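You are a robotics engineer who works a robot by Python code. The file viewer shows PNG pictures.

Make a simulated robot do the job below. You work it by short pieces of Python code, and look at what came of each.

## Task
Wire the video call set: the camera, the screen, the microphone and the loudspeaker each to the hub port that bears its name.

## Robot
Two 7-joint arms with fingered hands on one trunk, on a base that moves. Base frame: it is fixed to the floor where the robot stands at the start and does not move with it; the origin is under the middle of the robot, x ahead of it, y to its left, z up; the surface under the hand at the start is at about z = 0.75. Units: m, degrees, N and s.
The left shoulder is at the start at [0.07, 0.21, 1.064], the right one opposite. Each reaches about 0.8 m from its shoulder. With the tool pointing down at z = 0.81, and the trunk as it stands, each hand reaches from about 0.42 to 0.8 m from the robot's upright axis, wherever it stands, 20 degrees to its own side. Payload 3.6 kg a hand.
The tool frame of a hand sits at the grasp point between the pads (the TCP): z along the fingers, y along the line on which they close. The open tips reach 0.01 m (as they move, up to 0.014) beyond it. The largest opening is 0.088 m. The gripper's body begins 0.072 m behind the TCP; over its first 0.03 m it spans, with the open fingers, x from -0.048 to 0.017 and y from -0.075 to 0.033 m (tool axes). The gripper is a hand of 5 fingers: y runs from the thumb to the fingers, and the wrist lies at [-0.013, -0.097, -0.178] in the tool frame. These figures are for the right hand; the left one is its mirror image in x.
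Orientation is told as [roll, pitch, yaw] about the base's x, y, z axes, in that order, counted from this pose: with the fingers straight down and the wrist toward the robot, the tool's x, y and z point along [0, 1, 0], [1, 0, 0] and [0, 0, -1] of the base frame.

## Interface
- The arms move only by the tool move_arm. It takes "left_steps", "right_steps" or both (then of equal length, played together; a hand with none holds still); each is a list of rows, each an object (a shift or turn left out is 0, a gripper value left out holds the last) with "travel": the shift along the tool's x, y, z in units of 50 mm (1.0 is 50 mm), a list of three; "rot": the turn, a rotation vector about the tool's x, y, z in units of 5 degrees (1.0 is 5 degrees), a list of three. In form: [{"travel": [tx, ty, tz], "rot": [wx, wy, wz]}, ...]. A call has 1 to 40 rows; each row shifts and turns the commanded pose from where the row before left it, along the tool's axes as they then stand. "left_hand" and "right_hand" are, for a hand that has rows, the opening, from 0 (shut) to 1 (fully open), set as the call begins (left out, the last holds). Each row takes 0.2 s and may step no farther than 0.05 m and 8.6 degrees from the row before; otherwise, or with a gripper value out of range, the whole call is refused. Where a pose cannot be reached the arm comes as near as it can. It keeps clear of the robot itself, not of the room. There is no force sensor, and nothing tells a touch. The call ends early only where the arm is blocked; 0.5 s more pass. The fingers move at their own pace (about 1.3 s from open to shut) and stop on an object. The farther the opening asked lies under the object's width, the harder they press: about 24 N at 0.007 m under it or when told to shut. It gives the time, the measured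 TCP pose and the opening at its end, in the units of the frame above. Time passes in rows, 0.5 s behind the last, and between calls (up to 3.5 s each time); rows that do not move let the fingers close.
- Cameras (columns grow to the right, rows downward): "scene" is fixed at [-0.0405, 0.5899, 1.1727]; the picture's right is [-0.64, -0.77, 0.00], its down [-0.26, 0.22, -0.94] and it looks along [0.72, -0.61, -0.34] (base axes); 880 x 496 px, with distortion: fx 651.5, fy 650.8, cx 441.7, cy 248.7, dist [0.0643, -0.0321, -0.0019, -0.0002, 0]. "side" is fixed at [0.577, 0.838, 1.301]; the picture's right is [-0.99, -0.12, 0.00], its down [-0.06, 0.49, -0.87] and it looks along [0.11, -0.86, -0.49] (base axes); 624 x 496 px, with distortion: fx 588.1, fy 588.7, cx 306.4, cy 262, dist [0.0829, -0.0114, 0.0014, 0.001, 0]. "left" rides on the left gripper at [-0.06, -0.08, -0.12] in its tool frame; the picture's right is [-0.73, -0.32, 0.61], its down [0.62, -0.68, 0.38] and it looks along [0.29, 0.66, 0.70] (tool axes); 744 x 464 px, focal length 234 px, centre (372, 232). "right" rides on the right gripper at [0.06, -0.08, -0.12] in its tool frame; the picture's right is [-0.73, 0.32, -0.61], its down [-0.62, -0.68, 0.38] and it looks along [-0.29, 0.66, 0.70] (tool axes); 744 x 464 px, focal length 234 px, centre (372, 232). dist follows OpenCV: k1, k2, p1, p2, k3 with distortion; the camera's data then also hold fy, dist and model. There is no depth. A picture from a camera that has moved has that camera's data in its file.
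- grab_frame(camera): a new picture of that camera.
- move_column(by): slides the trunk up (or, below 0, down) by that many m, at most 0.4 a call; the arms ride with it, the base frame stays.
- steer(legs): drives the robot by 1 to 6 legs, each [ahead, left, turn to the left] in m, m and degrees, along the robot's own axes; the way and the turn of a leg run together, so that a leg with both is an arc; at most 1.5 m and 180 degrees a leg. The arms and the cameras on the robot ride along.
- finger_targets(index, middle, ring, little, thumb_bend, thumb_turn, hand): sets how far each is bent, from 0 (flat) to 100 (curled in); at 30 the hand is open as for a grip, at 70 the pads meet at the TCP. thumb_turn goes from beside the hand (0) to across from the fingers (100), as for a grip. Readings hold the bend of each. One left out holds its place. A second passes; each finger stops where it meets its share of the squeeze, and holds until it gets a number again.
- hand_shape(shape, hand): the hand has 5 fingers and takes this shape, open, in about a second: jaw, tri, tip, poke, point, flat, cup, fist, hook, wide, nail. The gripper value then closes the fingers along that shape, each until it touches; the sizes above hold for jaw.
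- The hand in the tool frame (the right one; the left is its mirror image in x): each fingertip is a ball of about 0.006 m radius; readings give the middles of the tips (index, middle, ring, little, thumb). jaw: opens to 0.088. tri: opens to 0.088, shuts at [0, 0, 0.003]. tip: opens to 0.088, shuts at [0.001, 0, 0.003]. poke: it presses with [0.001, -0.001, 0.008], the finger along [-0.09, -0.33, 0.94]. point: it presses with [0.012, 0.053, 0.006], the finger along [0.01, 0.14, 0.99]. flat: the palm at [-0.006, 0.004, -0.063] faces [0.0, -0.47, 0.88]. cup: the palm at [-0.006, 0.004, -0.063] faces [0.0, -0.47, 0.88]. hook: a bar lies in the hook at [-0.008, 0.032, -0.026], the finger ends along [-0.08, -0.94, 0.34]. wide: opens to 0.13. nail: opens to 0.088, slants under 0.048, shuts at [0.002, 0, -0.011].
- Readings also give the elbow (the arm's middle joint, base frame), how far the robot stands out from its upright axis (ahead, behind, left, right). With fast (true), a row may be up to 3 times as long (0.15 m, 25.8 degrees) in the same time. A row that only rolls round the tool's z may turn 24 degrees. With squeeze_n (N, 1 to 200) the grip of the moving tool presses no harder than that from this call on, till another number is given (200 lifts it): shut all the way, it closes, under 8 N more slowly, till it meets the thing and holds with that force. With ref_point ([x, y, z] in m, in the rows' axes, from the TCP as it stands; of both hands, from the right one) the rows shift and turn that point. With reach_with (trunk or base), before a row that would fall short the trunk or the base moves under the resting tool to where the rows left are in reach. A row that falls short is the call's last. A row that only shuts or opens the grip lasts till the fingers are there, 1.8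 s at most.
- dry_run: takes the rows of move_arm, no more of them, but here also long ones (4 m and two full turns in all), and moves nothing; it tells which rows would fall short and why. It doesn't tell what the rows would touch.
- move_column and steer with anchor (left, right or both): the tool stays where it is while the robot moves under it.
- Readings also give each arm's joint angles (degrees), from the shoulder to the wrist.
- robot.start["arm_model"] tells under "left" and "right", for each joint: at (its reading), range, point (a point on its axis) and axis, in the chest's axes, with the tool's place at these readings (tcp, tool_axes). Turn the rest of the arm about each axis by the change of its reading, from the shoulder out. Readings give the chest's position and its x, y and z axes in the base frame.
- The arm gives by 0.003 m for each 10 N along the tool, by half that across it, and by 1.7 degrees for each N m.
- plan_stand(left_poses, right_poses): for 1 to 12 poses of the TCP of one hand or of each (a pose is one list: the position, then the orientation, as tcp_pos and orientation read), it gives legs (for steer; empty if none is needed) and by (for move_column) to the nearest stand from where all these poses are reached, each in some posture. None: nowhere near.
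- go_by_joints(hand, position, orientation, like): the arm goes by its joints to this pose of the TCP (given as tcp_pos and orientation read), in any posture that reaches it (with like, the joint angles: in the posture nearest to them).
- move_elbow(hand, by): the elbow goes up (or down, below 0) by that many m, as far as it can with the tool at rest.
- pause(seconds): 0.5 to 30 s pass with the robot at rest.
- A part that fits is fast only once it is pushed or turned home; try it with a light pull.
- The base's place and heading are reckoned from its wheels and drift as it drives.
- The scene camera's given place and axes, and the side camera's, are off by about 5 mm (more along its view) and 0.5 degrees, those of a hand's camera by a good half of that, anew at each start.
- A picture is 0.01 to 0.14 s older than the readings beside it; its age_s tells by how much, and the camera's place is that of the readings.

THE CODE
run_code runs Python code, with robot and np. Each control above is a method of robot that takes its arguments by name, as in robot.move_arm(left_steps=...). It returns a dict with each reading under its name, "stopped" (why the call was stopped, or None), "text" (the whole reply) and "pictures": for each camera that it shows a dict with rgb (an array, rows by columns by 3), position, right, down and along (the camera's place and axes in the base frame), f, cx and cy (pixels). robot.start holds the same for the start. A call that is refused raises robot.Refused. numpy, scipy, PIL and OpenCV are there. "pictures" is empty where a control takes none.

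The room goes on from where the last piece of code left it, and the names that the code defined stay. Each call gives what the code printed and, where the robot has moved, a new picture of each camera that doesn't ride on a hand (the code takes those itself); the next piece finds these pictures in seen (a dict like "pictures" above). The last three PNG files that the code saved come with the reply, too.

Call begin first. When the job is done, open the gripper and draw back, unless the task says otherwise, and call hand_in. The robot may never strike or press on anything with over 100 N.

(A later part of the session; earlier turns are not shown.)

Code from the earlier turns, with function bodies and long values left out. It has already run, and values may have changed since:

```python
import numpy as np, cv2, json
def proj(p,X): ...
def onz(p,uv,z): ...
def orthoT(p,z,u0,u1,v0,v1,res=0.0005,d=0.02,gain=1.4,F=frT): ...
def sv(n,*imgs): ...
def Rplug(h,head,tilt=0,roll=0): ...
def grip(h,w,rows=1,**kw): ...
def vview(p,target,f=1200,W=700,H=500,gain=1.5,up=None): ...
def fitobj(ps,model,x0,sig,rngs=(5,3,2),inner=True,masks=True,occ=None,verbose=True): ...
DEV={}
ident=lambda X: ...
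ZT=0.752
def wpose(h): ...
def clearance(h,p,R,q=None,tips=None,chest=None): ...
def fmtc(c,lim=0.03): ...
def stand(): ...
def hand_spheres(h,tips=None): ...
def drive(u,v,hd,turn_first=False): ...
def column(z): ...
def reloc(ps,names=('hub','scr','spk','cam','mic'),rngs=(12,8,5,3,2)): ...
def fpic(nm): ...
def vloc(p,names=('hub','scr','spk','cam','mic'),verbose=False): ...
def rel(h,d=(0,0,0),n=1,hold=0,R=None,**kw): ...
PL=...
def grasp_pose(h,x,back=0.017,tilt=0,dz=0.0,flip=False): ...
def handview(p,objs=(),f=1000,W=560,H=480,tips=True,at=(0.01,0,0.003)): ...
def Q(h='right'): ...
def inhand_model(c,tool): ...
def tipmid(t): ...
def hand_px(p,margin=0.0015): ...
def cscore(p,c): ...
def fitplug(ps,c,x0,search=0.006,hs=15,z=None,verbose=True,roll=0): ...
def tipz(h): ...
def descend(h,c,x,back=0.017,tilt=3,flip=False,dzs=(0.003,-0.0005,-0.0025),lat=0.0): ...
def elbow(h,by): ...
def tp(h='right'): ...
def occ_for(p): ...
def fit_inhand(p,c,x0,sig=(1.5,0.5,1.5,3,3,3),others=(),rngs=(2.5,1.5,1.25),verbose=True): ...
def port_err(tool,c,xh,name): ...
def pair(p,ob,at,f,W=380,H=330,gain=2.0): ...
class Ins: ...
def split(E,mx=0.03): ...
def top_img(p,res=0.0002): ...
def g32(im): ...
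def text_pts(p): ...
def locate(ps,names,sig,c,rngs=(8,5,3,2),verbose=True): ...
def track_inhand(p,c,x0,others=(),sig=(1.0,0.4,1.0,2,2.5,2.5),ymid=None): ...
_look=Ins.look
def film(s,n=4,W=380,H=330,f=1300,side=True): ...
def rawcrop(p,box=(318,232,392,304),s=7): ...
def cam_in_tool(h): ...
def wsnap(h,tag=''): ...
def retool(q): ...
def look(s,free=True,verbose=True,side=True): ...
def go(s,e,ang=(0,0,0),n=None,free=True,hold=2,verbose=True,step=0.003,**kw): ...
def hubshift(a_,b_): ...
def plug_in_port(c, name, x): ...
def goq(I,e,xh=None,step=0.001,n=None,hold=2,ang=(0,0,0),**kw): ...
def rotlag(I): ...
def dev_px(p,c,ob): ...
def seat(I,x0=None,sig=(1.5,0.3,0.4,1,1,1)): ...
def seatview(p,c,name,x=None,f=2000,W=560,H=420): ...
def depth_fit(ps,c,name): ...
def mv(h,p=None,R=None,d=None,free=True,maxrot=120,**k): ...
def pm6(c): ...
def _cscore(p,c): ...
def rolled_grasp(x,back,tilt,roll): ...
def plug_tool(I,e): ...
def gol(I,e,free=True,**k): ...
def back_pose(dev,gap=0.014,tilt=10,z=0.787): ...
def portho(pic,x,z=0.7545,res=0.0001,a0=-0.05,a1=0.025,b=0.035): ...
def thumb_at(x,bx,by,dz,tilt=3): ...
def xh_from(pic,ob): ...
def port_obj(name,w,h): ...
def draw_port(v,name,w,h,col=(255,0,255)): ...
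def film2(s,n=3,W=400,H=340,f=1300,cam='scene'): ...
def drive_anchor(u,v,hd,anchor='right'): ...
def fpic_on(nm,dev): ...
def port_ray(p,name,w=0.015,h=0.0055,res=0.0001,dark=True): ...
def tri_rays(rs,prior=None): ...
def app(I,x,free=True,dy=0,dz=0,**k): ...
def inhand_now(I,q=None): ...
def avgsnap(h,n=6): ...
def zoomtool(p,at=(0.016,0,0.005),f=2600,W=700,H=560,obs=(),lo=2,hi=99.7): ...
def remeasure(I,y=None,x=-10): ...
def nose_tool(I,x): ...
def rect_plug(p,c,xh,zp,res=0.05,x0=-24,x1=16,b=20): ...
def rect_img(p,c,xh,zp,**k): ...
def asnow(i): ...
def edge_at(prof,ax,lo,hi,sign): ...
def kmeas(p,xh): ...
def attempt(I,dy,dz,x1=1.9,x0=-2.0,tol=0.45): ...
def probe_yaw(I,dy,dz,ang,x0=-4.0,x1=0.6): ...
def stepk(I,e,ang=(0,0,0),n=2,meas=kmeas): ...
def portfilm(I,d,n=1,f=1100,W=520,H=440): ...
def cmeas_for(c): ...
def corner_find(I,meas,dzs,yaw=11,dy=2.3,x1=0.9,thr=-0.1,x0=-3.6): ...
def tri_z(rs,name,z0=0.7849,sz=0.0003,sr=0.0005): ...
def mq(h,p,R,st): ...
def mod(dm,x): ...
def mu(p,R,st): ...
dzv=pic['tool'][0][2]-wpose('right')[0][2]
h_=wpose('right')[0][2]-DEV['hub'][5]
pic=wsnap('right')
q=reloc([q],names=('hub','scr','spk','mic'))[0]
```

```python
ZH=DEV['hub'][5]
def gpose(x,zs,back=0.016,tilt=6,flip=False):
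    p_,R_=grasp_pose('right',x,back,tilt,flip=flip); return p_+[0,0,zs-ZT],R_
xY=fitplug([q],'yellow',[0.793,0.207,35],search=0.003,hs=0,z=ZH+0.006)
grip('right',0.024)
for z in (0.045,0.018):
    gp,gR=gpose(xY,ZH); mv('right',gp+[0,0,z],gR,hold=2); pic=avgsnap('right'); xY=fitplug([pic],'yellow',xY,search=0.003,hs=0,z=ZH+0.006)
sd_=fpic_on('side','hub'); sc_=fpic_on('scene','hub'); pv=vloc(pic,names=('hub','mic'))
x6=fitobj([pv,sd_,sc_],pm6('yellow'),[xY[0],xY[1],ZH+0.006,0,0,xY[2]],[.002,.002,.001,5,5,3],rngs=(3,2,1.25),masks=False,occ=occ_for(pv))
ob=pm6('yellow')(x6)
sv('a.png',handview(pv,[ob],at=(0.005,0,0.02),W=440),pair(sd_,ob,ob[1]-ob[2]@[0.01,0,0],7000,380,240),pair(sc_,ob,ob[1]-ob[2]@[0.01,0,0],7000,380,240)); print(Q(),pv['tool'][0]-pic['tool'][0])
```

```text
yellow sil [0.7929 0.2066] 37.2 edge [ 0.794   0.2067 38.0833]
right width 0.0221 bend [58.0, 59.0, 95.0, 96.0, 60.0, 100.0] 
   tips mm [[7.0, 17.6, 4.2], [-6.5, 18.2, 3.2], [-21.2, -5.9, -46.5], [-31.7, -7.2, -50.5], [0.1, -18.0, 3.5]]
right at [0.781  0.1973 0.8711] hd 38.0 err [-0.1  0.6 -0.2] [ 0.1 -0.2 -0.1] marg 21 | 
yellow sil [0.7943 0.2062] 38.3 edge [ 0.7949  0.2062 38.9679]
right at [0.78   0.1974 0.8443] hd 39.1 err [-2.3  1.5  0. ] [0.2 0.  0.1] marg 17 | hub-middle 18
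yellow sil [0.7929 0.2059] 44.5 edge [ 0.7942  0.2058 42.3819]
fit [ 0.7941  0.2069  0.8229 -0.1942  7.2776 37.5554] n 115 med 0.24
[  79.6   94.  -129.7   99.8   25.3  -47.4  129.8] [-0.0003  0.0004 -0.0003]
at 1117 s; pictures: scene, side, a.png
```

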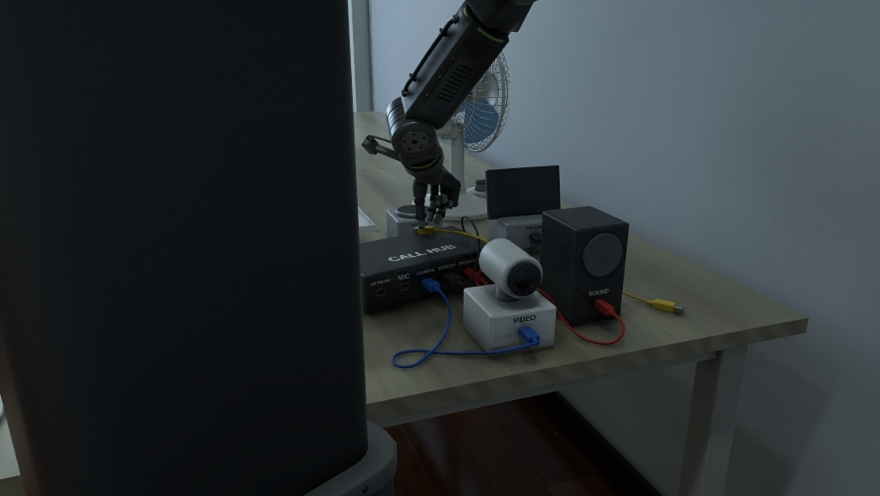

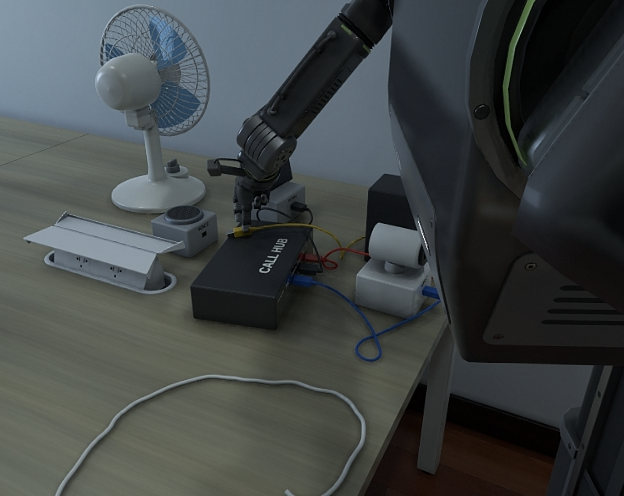

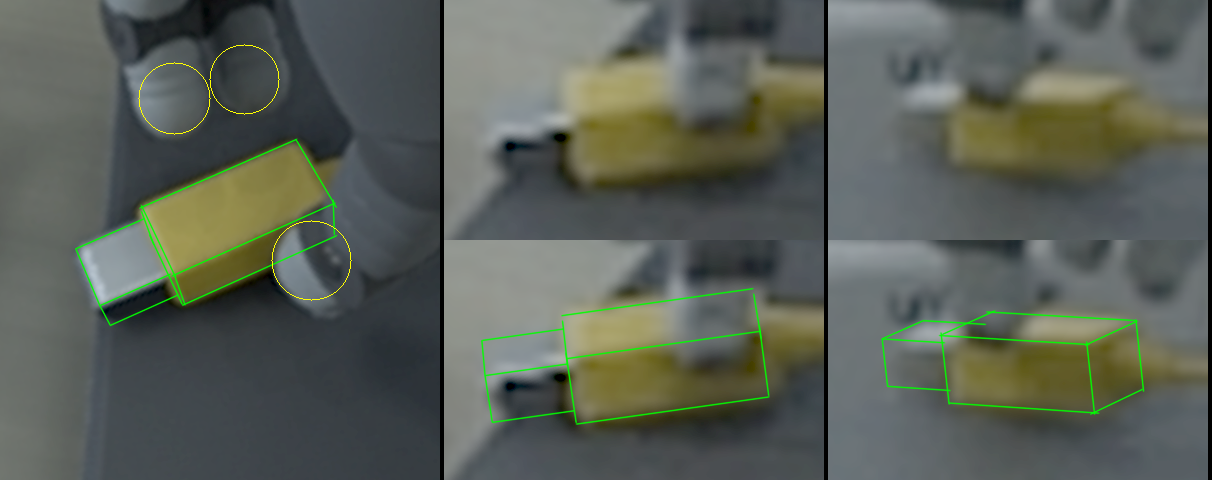

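```python
def tool_for(ob,c,xh):
    _,t,Rt=inhand_model(c,(np.zeros(3),np.eye(3)))(np.array(xh,float)); R_=ob[2]@Rt.T; return ob[1]-R_@t,R_
x6[3]=0; ob=pm6('yellow')(x6); gp,gR=tool_for(ob,'yellow',[16,0,4.2,0,-7.5,0]); gp=gp-(pv['tool'][0]-pic['tool'][0]); print(gp,gR.round(3))
mv('right',gp+[0,0,0.006],gR,ignore=('hub',),hold=2,step=0.005)
pic=wsnap('right'); pv=vloc(pic,names=('hub','mic')); print(xh_from(pv,ob).round(1))
e=xh_from(pv,ob)[:3]-[16,0,4.2]; dW=pv['tool'][1]@e*1e-3; print(dW)
rel('right',dW,n=2,hold=2)
pic=wsnap('right'); pv=vloc(pic,names=('hub','mic')); print(xh_from(pv,ob).round(1), tipz('right')-(ZH-ZT)*1000)
sv('a.png',handview(pv,[ob],at=(0.008,0,0.004)),vview(fpic('side'),ob[1],6000,560,480,2.2)['rgb'])
```

```text
[0.7817 0.1968 0.8273] [[ 0.793  0.61   0.003]
 [ 0.61  -0.793  0.002]
 [ 0.004 -0.    -1.   ]]
right at [0.7812 0.1977 0.8334] hd 37.3 err [-0.4  1.   0.1] [-0.1 -0.2 -0.3] marg 17 | hub-thumb 8
[16.3  1.3 10.6  0.1 -7.5 -0.2]
[ 0.0011 -0.0009 -0.0064]
[16.5 -0.7  2.1  0.2 -7.6 -0.2] [7.3339 6.9662 6.5744]
at 1119 s; pictures: scene, side, a.png
```

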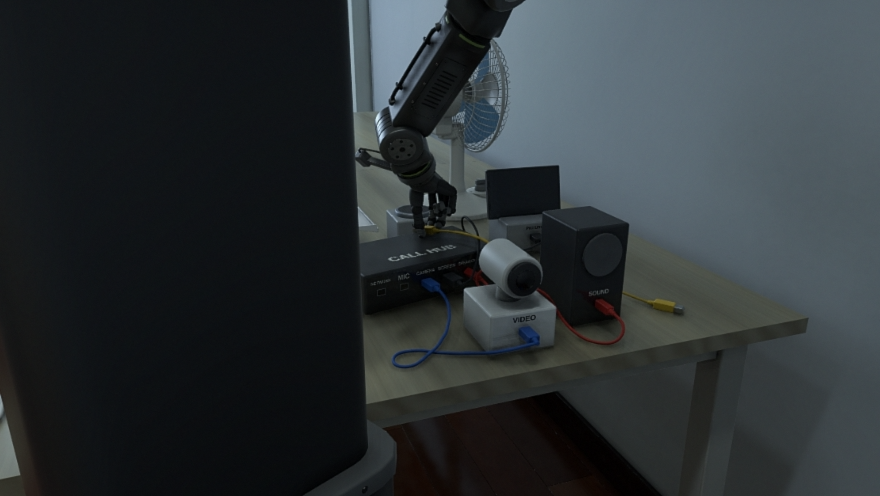

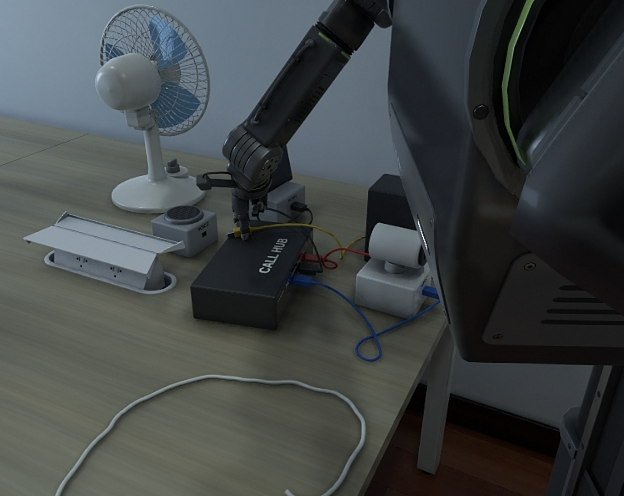

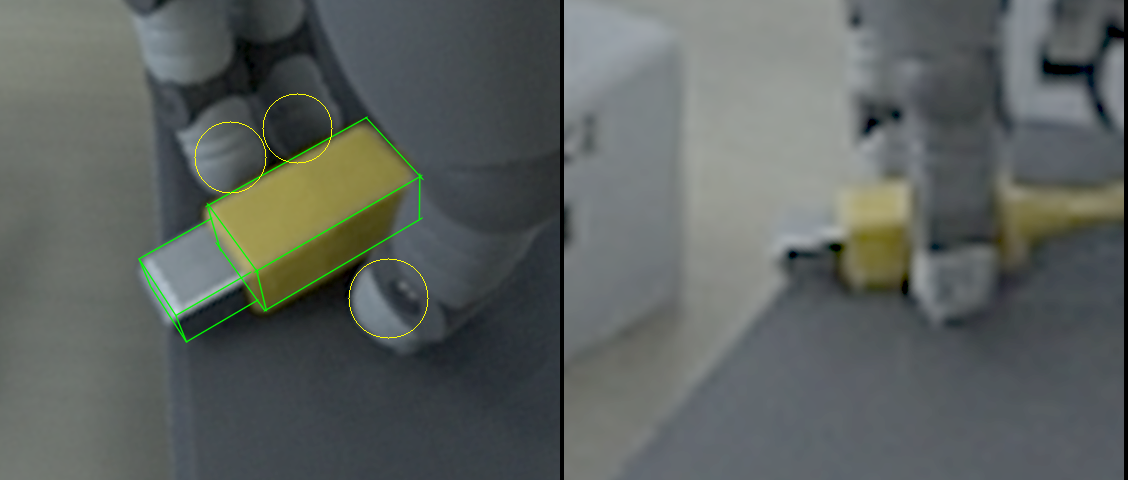

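```python
rel('right',[0,0,0.0018],n=1,hold=2); pv=vloc(wsnap('right'),names=('hub','mic')); xh0=xh_from(pv,ob); print(xh0.round(1))
grip('right',0,squeeze_n=11)
rel('right',[0,0,0.012],n=3,hold=1)
mv('right',np.array([0.80,0.19,0.86]),Rplug('right',20,6),free=False,hold=2)
pic=avgsnap('right'); pv=vloc(pic,names=('hub','mic')); sd_=fpic_on('side','hub'); sc_=fpic_on('scene','hub')
xh=track_inhand(pv,'yellow',xh0,others=[sd_,sc_],ymid=tipmid(pic['tips'])); print(xh.round(1),tp())
ob=inhand_model('yellow',pv['tool'])(xh)
sv('a.png',rect_img(pic,'yellow',xh,4.0)[:700],np.vstack([pair(sd_,ob,ob[1]-ob[2]@[0.008,0,0],7000,400,175),pair(sc_,ob,ob[1]-ob[2]@[0.008,0,0],7000,400,175)])); print(Q())
```

```text
[16.2 -0.5  6.6  0.2 -7.5 -0.2]
right width 0.0099 bend [64.0, 65.0, 97.0, 98.0, 66.0, 100.0] 
   tips mm [[6.7, 12.2, 2.4], [-7.6, 11.2, 4.5], [-21.3, -6.5, -48.3], [-30.1, -6.8, -54.1], [0.9, -11.0, 2.9]]
right at [0.8    0.1893 0.8605] hd 20.1 err [ 0.  -0.7  0.5] [-0.3 -0.1  0.1] marg 21 | 
[14.9  0.4  5.6  0.5 -8.6  1.8] ([[6.7, 12.2, 2.4], [-7.6, 11.2, 4.5], [-1.0, -11.6, 1.4]], 0.0103)
[  80.3   89.8 -124.8   96.1   39.4  -59.9  134.7]
at 1124 s; pictures: scene, side, a.png
```

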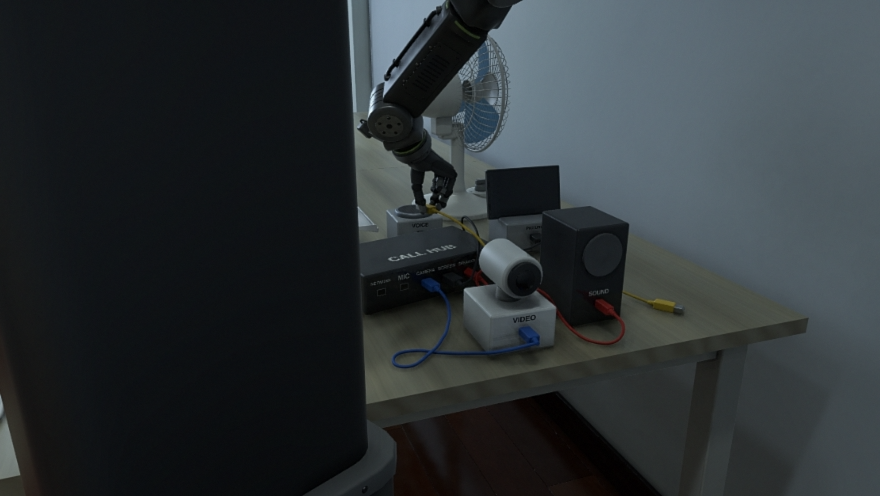

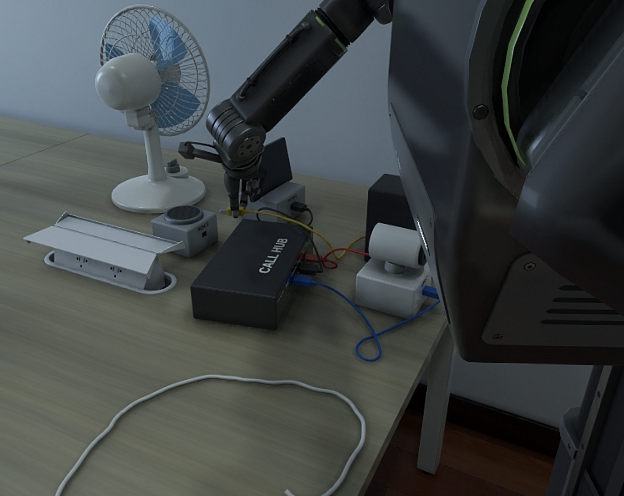

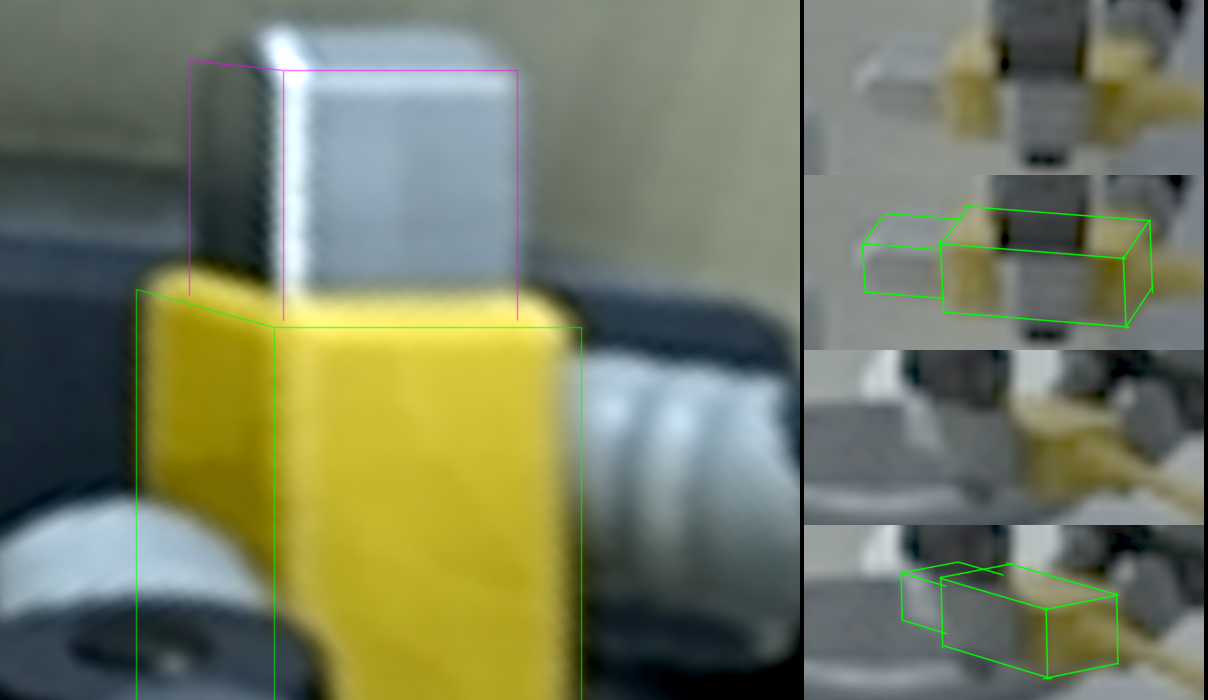

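```python
PL['yellow']['nl']=0.0133
ymeas=cmeas_for('yellow')
I=Ins('mic','yellow',[15.5,0.3,5.6,0,-8.6,2.0]); I.VR=[];I.hist=[];I.B=[]
print(ymeas(pic,I.xh))
for e,a in (([-5,0,30],(0,0,0)),([-5,0,0],(0,0,0)),([-3.6,2.3,0],(0,0,11)),([1,2.3,0],(0,0,11)),([8,0,0],(0,0,0)),([13,0,0],(0,0,0))):
    pp,RR=I.target(e,a); print(e,a,pp,fmtc(clearance('right',pp,RR),0.03),mu(pp,RR,tuple(stand())+(1.26,))[0])
S_,N_=hand_spheres('right')
for s_,n_ in zip(S_,N_):
    if n_ in('ring','little'): print(n_,(s_*1000).round(0))
v1=vview(sc_,pv['tool'][0]+[0,0,0.025],4500,600,520,2.4); v2=vview(sd_,pv['tool'][0]+[0,0,0.025],4000,600,520,2.4)
for v in (v1,v2):
    for s_,n_ in zip(S_,N_):
        if n_ in('ring','little'):
            X=pv['tool'][0]+pv['tool'][1]@s_[:3];uv=proj(v,X);cv2.circle(v['rgb'],(int(uv[0]),int(uv[1])),int(v['f']*s_[3]/((X-v['position'])@v['along'])),(255,255,0) if n_=='ring' else (0,255,255),1)
sv('a.png',v1['rgb'],v2['rgb'])
```

```text
[ 0.9     2.5    -3.8197 21.5   ]
[-5, 0, 30] (0, 0, 0) [0.8489 0.1802 0.8179] hub-little 18, mic-index 22 18
[-5, 0, 0] (0, 0, 0) [0.8489 0.1802 0.7879] hub-little -12, mic-index 21, table-middle 24, popup-thumb 28 21
[-3.6, 2.3, 0] (0, 0, 11) [0.8508 0.1768 0.7879] hub-little -12, mic-index 15, table-middle 24, grille-index 29 27
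[1, 2.3, 0] (0, 0, 11) [0.8554 0.1767 0.7879] hub-little -8, mic-index 11, table-middle 24, grille-index 25 27
[8, 0, 0] (0, 0, 0) [0.8619 0.1798 0.7879] hub-little -4, mic-index 8, grille-index 22, table-middle 24, popup-thumb 28 22
[13, 0, 0] (0, 0, 0) [0.8669 0.1796 0.7879] hub-little 1, mic-index 3, grille-index 17, table-middle 24, popup-thumb 29 23
ring [-21.  -4. -55.   6.]
ring [-22.  -1. -41.   7.]
ring [-23.   2. -28.   7.]
ring [-23.   2. -28.   7.]
ring [-23.  13. -28.   8.]
ring [-23.  24. -28.   8.]
ring [-23.  24. -28.   8.]
ring [-23.  22. -41.   9.]
ring [-23.  20. -53.   9.]
ring [-23.  18. -66.  10.]
little [-31.  -5. -59.   6.]
little [-35.  -2. -44.   7.]
little [-38.   2. -30.   7.]
little [-38.   2. -30.   7.]
little [-38.  13. -30.   8.]
little [-38.  24. -30.   8.]
little [-38.  24. -30.   8.]
little [-38.  22. -43.   9.]
little [-38.  20. -55.   9.]
little [-38.  18. -68.  10.]
at 1124 s; pictures: a.png
```

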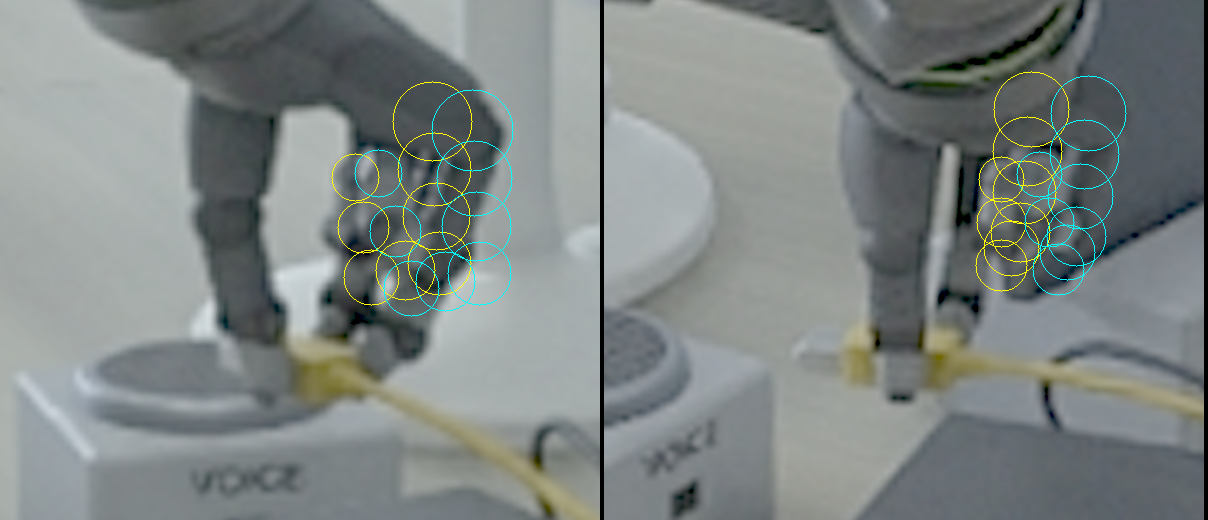

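```python
obT=pm6('yellow')([0.792,0.205,ZH+0.0062,0,6,33])
gp,gR=tool_for(obT,'yellow',I.xh)
mv('right',gp+[0,0,0.008],gR,free=False,ignore=('hub',),hold=2,step=0.008)
pv=vloc(wsnap('right'),names=('hub','mic')); dW=gp-pv['tool'][0]; print(dW)
rel('right',dW+[0,0,0.0005],n=2,hold=2)
grip('right',0.0175,rows=2); grip('right',0.023,rows=2)
pic=avgsnap('right'); pv=vloc(pic,names=('hub','mic')); sd_=fpic_on('side','hub'); sc_=fpic_on('scene','hub')
x6=fitobj([pv,sd_,sc_],pm6('yellow'),[0.792,0.205,ZH+0.0062,0,6,33],[.002,.002,.001,3,4,4],rngs=(4,3,2,1.25),masks=False,occ=occ_for(pv))
ob=pm6('yellow')(x6); print(xh_from(pv,ob).round(1))
sv('a.png',handview(pv,[ob],at=(0.008,0,0.004),W=440),pair(sd_,ob,ob[1]-ob[2]@[0.01,0,0],7000,380,240),pair(sc_,ob,ob[1]-ob[2]@[0.01,0,0],7000,380,240))
```

```text
right at [0.7787 0.1978 0.8363] hd 35.1 err [-0.2  1.6  0.9] [-0.1 -0.1  0.1] marg 20 | hub-middle 9
[ 0.0013 -0.0011 -0.0092]
right width 0.0167 bend [62.0, 62.0, 96.0, 97.0, 63.0, 100.0] 
   tips mm [[6.5, 14.7, 3.1], [-8.8, 13.5, 3.4], [-20.1, -5.6, -46.9], [-30.1, -6.5, -53.6], [0.2, -15.5, 3.0]]
right width 0.0216 bend [60.0, 60.0, 95.0, 96.0, 61.0, 100.0] 
   tips mm [[6.9, 17.0, 3.7], [-7.2, 16.6, 3.9], [-20.1, -5.6, -46.9], [-29.4, -7.0, -52.1], [-0.8, -18.4, 2.9]]
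fit [ 0.7925  0.2041  0.8221 -0.7439 12.1151 36.6471] n 114 med 0.29
[ 16.    0.8   6.3  -0.6 -14.7  -1.6]
at 1129 s; pictures: scene, side, a.png
```

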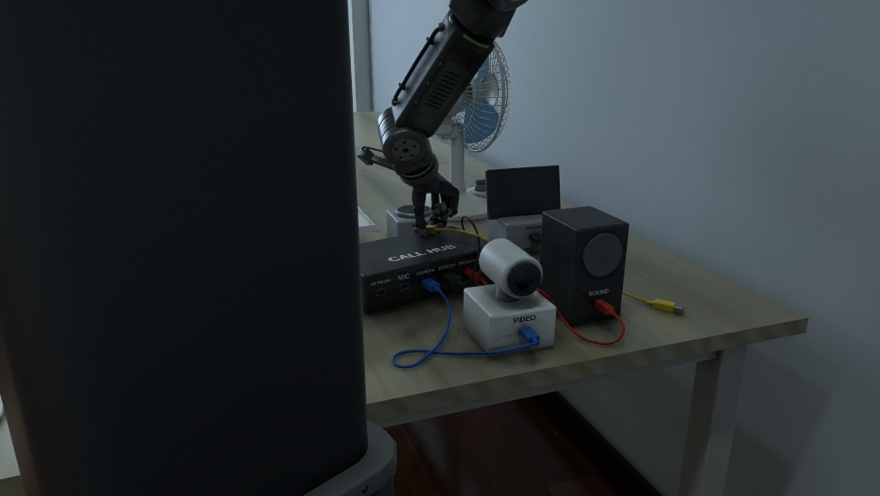

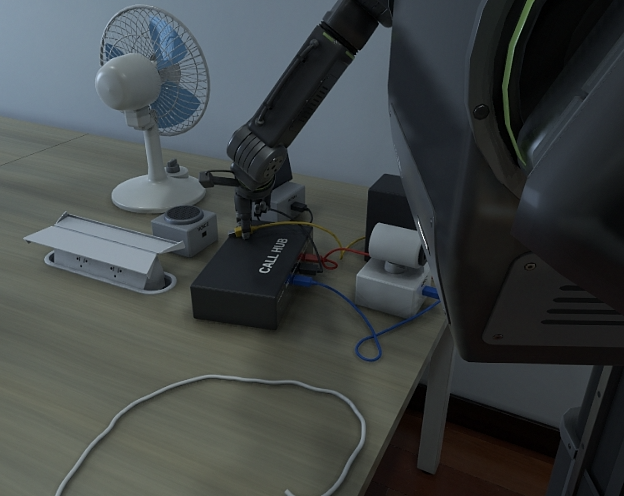

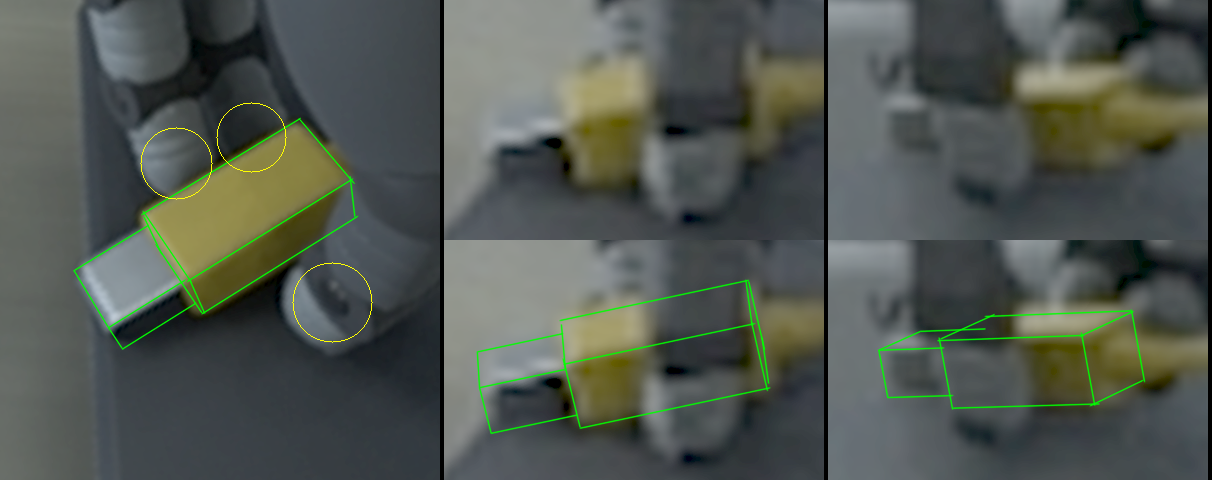

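```python
x6[3]=0;x6[4]=10;x6[5]=36.3; ob=pm6('yellow')(x6); XH=[13.8,0,6.2,0,-1.5,0]
gp,gR=tool_for(ob,'yellow',XH); gp=gp-(pv['tool'][0]-pic['tool'][0])
mv('right',gp+[0,0,0.0015],gR,ignore=('hub',),hold=2,step=0.003)
for k in range(3):
    pv=vloc(wsnap('right'),names=('hub','mic')); xh0=xh_from(pv,ob); print(xh0.round(1)); e=xh0[:3]-XH[:3]
    if abs(e).max()<0.8: break
    rel('right',pv['tool'][1]@e*0.7e-3,n=1,hold=2)
grip('right',0,squeeze_n=11)
rel('right',[0,0,0.012],n=3,hold=1)
mv('right',np.array([0.81,0.19,0.86]),Rplug('right',15,1),free=False,hold=2)
pic=avgsnap('right'); pv=vloc(pic,names=('hub','mic')); sd_=fpic_on('side','hub'); sc_=fpic_on('scene','hub')
xh=track_inhand(pv,'yellow',xh0,others=[sd_,sc_],ymid=tipmid(pic['tips'])); print(xh.round(1),tp())
ob=inhand_model('yellow',pv['tool'])(xh)
sv('a.png',rect_img(pic,'yellow',xh,4.0)[:700],np.vstack([pair(sd_,ob,ob[1]-ob[2]@[0.008,0,0],7000,400,175),pair(sc_,ob,ob[1]-ob[2]@[0.008,0,0],7000,400,175)])); print(Q())
```

```text
right at [0.783  0.1955 0.8305] hd 36.4 err [ 0.2 -0.4 -0.4] [-0.1 -0.1  0.1] marg 21 | hub-index 4
[14.8  0.3  5.5  0.1 -1.5  0. ]
[15.   0.5  6.7  0.2 -1.4 -0. ]
[14.  -0.2  6.   0.1 -1.4  0. ]
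right width 0.0116 bend [64.0, 65.0, 99.0, 100.0, 66.0, 100.0] 
   tips mm [[7.4, 11.3, 2.5], [-8.2, 12.0, 3.6], [-21.4, -5.9, -51.0], [-30.3, -5.6, -56.0], [-0.2, -9.7, 1.7]]
right at [0.8099 0.1896 0.8617] hd 15.4 err [-0.1 -0.4  1.7] [-0.1  0.1  0.4] marg 16 | 
[13.2 -0.   5.1  1.4 -0.5 -1.3] ([[7.1, 11.7, 2.7], [-6.2, 12.4, 3.4], [0.0, -11.1, 2.2]], 0.0107)
[  77.9   85.  -120.2   89.8   48.7  -65.   129.7]
at 1136 s; pictures: scene, side, a.png
```

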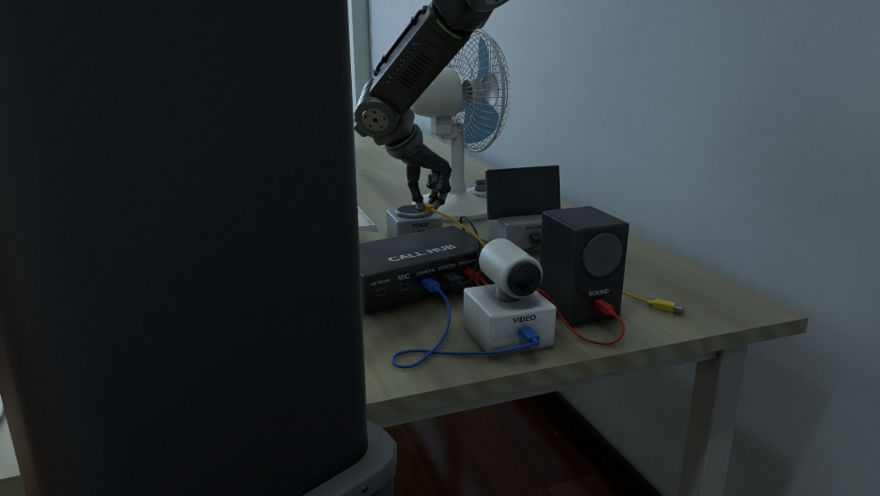

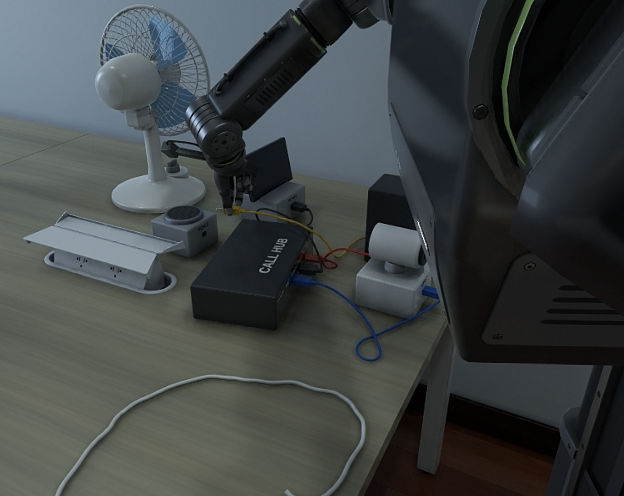

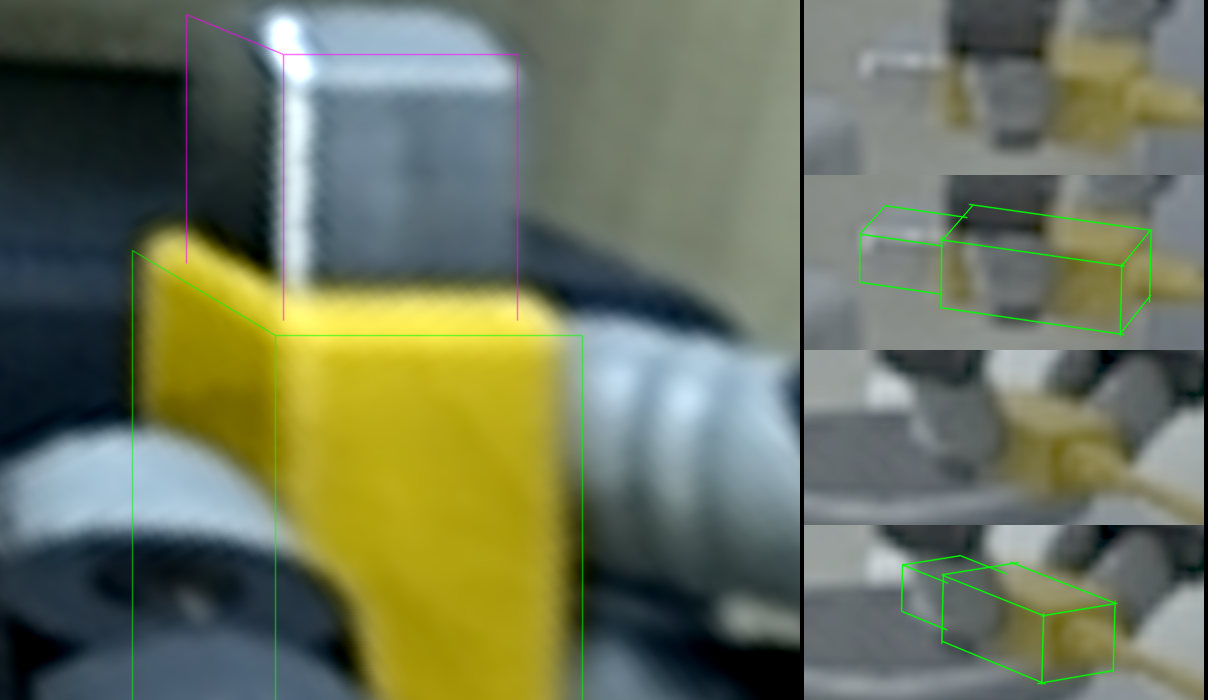

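```python
I=Ins('mic','yellow',[13.7,0,5.3,0.5,-2.3,-1.3]); I.VR=[];I.hist=[];I.B=[]
pp,RR=I.target([-7,0,62]); mv('right',pp,RR,free=False,hold=2)
pp,RR=I.target([-6,0,30]); mv('right',pp,RR,free=False,hold=2,step=0.008,ignore=('hub',))
q=_look(I,True,True); sd_=fpic_on('side','mic'); I.hist.append((q,I.xh.copy(),sd_)); print(ymeas(q,I.xh).round(1))
pp,RR=I.target([-5,0,14]); mv('right',pp,RR,free=False,hold=2,step=0.005,ignore=('hub',))
q=_look(I,True,True); sd_=fpic_on('side','mic'); I.hist.append((q,I.xh.copy(),sd_)); print(ymeas(q,I.xh).round(1))
sv('a.png',*film2(I,2),vview(fpic('side'),np.array([0.83,0.18,0.81]),3600,400,600,2.3)['rgb']); print(Q())
```

```text
right at [0.8492 0.1797 0.854 ] hd -3.2 err [-0.  -1.1  2.6] [-0.1  0.1  0. ] marg 13 | 
right at [0.8506 0.182  0.8208] hd -3.0 err [0.4 1.2 1.4] [-0.2  0.   0.2] marg 17 | 
tip [-8.97  2.25 31.48] ang [-0.2 -0.   0.1] lag [0. 0. 0.] vis-read [-1.9  0.7  0.2] tips [[7.1, 11.7, 2.7], [-6.2, 12.4, 3.4], [0.0, -11.1, 2.2]]
[ 1.2  2.6 -0.8 20.1]
right at [0.8541 0.18   0.8041] hd -3.0 err [0.  1.6 2.1] [-0.3  0.   0.3] marg 20 | hub-little 9, mic-index 16
tip [-4.3  -0.6  16.32] ang [-0.1  0.   0.1] lag [ 0.3 -0.3  1.2] vis-read [-1.6  0.8  1.4] tips [[7.1, 11.7, 2.7], [-7.3, 10.3, 2.8], [-0.9, -10.5, 3.5]]
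[ 1.6  3.4 -6.7 19.9]
[  65.4   65.4 -117.    58.6   67.8  -60.8  134.2]
at 1141 s; pictures: scene, side, a.png
```

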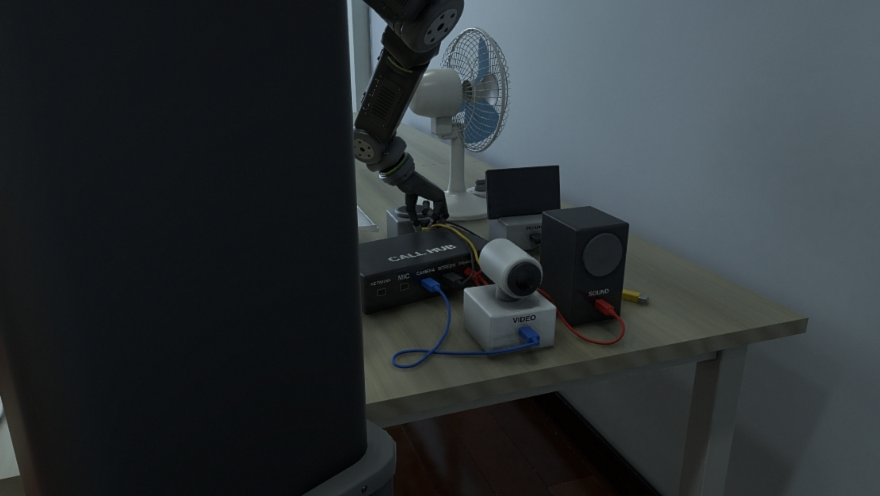

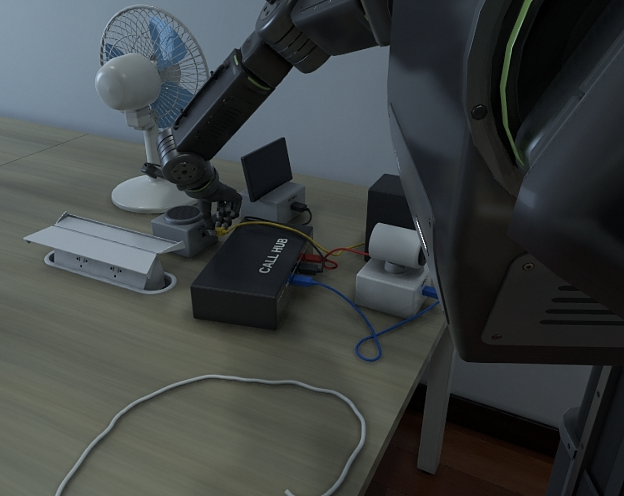

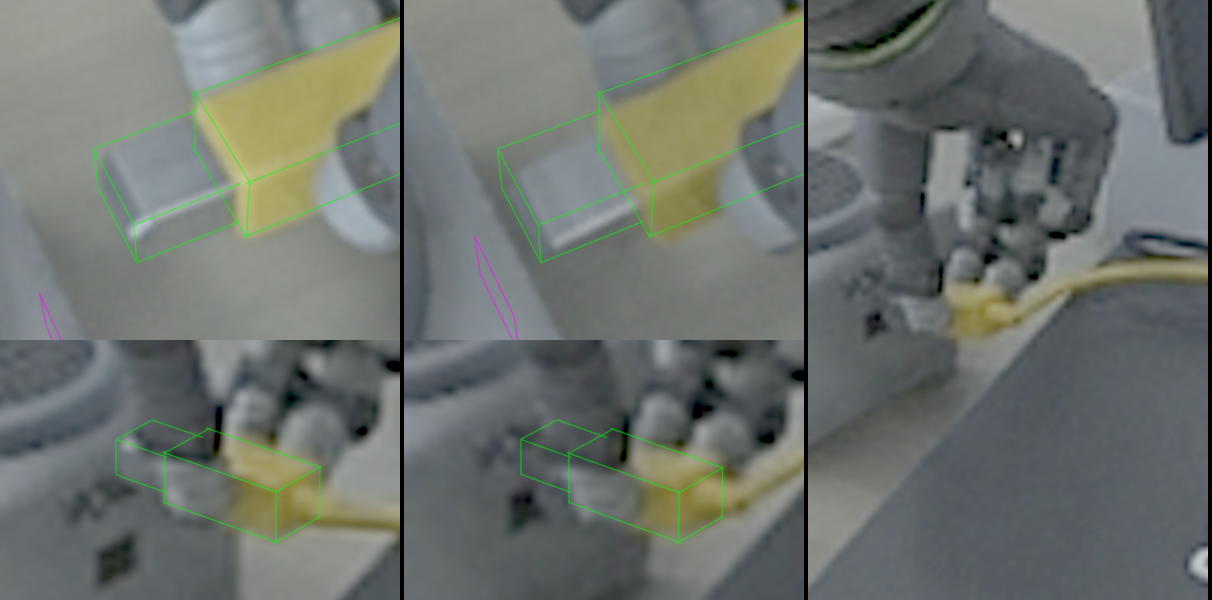

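```python
pic=avgsnap('right'); print(tp())
sd_=fpic('side'); sc_=fpic('scene')
sv('a.png',rect_img(pic,'yellow',I.xh,4.0),vview(sc_,np.array([0.54,-0.04,0.76]),4000,400,400,2.2)['rgb'])
sv('b.png',np.uint8(np.clip(pic['rgb']*1.3,0,255)),vview(sd_,np.array([0.68,0.1,0.80]),2400,460,464,2.2)['rgb'])
```

```text
([[7.1, 11.7, 2.7], [-7.3, 10.3, 2.8], [-0.9, -10.5, 3.5]], 0.0104)
at 1141 s; pictures: a.png, b.png
```

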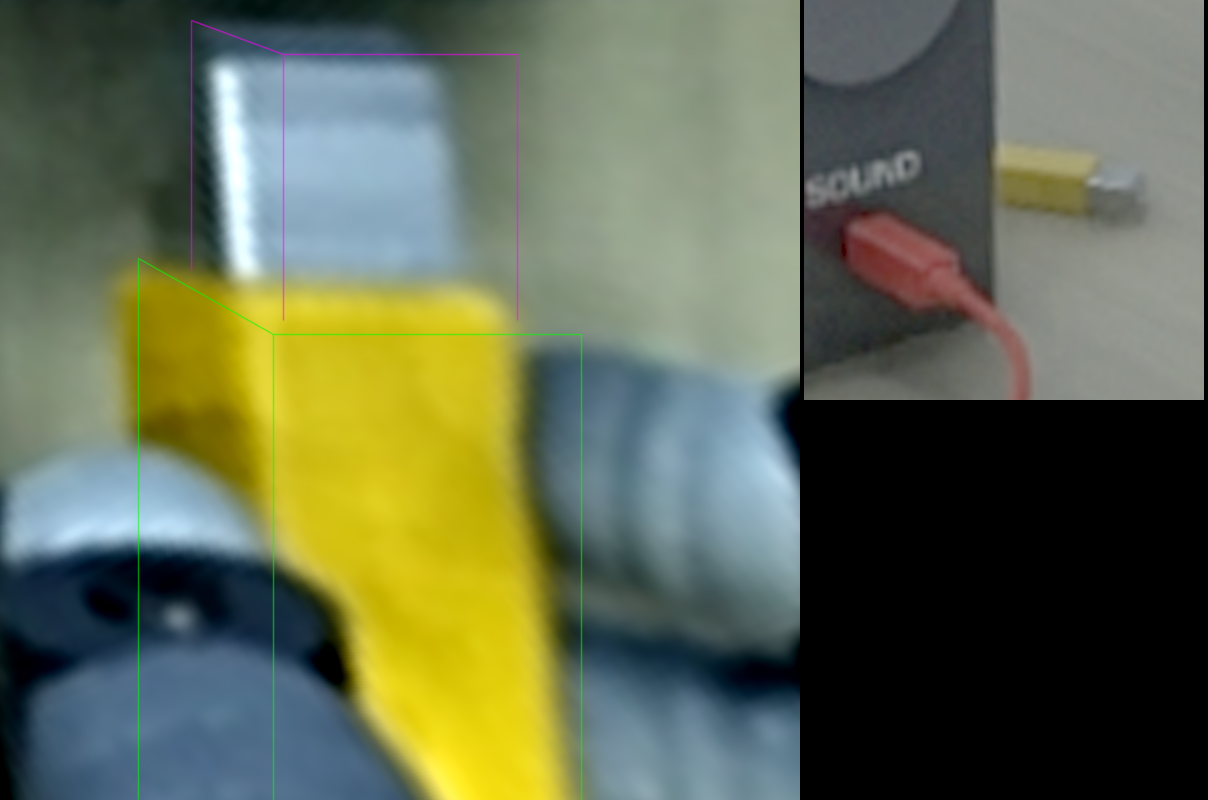

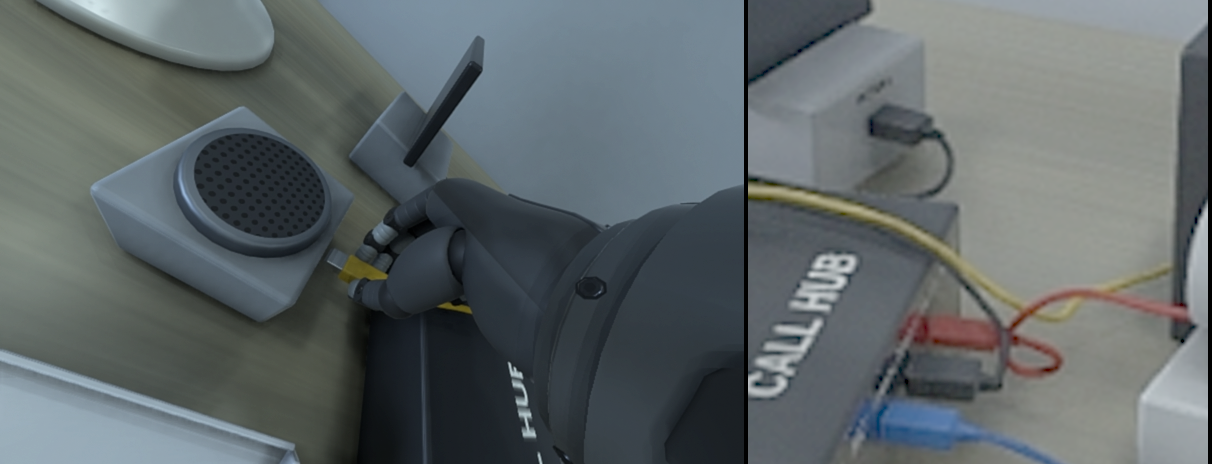

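```python
pp,RR=I.target([-8,0,62]); mv('right',pp,RR,free=False,hold=2,step=0.008,ignore=('hub',))
pic=avgsnap('right'); pv=vloc(pic,names=('hub','mic')); sd_=fpic_on('side','hub'); sc_=fpic_on('scene','spk')
X=onz(sc_,[636,298],0.758) if True else None; print(X)
```

```text
right at [0.85   0.1785 0.8496] hd -3.6 err [-0.8 -0.4  0.8] [ 0.1 -0.1 -0.2] marg 13 | 
[ 0.5372 -0.0629  0.758 ]
at 1143 s; pictures: scene, side
```

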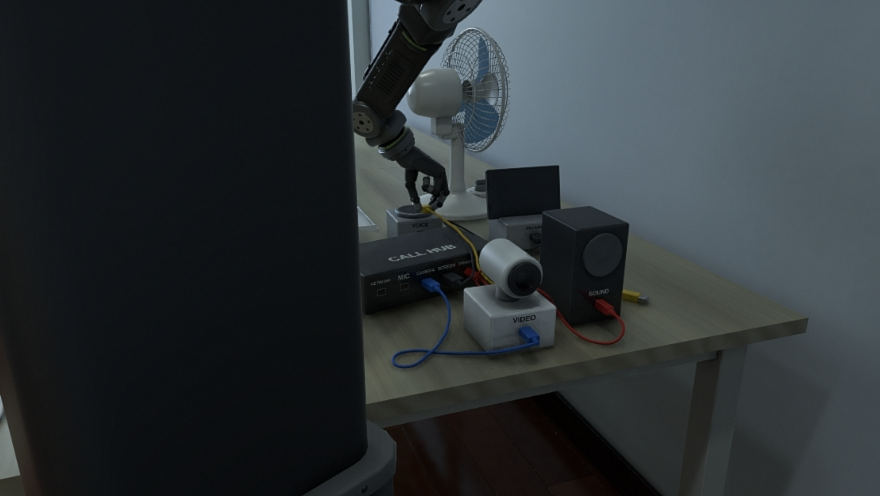

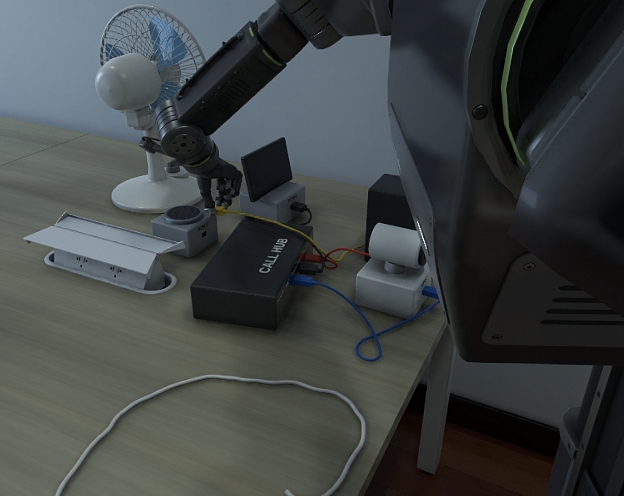

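```python
xh=track_inhand(pv,'yellow',[13.7,0,8,0,-12,-1.3],others=[sd_],ymid=tipmid(pic['tips']),sig=(1.0,0.4,1.5,2,4,2)); print(xh.round(1))
im0=rect_img(pic,'yellow',xh,4.0)[:700,:700]
obT=pm6('yellow')([0.792,0.205,ZH+0.0062,0,6,25])
gp,gR=tool_for(obT,'yellow',xh)
mv('right',gp+[0,0,0.025],gR,free=False,hold=1)
mv('right',gp+[0,0,0.006],gR,free=False,ignore=('hub',),hold=2,step=0.008)
pv=vloc(wsnap('right'),names=('hub','mic')); dW=gp-pv['tool'][0]; print(dW)
rel('right',dW+[0,0,0.0005],n=2,hold=2)
grip('right',0.0175,rows=2); grip('right',0.026,rows=2)
mv('right',d=[0,0,0.03],ignore=('hub',),free=False,step=0.006)
mv('right',np.array([0.70,0.06,0.96]),Rplug('right',30))
q=vloc(avgsnap('right'))
sv('a.png',im0); sv('b.png',np.uint8(np.clip(q['rgb']*1.4,0,255)),orthoT(q,0.758,0.48,0.88,-0.14,0.26,res=0.00085,F=ident,gain=1.7))
```

```text
[ 12.8   0.9  10.2  -1.2 -15.6   2.4]
right at [0.7787 0.1973 0.8587] hd 27.2 err [-0.2 -1.9  3.3] [ 0.1 -0.   0.1] marg 27 | 
right at [0.778  0.1998 0.8378] hd 26.9 err [-1.   0.6  1.4] [ 0.   0.  -0.2] marg 28 | hub-middle 11
[ 0.0018 -0.0004 -0.0089]
right width 0.0187 bend [62.0, 62.0, 95.0, 96.0, 61.0, 100.0] 
   tips mm [[7.4, 15.0, 3.7], [-7.2, 14.4, 2.8], [-21.2, -5.4, -46.7], [-29.9, -7.6, -52.2], [0.0, -15.1, 1.5]]
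right width 0.0261 bend [58.0, 58.0, 95.0, 96.0, 58.0, 100.0] 
   tips mm [[7.3, 19.4, 2.8], [-7.0, 18.5, 3.0], [-21.2, -5.4, -46.7], [-29.9, -7.6, -52.2], [-0.7, -18.9, 2.2]]
right at [0.7799 0.1991 0.858 ] hd 27.0 err [-0.8  0.4  0.1] [ 0.1  0.1 -0. ] marg 27 | 
right at [0.7    0.0605 0.9593] hd 30.0 err [-0.   0.5 -0.7] [ 0.   0.1 -0. ] marg 26 | 
  WARNING shoulder [  69.1  121.5 -105.5  105.    46.   -49.4   96.7]
at 1154 s; pictures: scene, side, a.png, b.png
```

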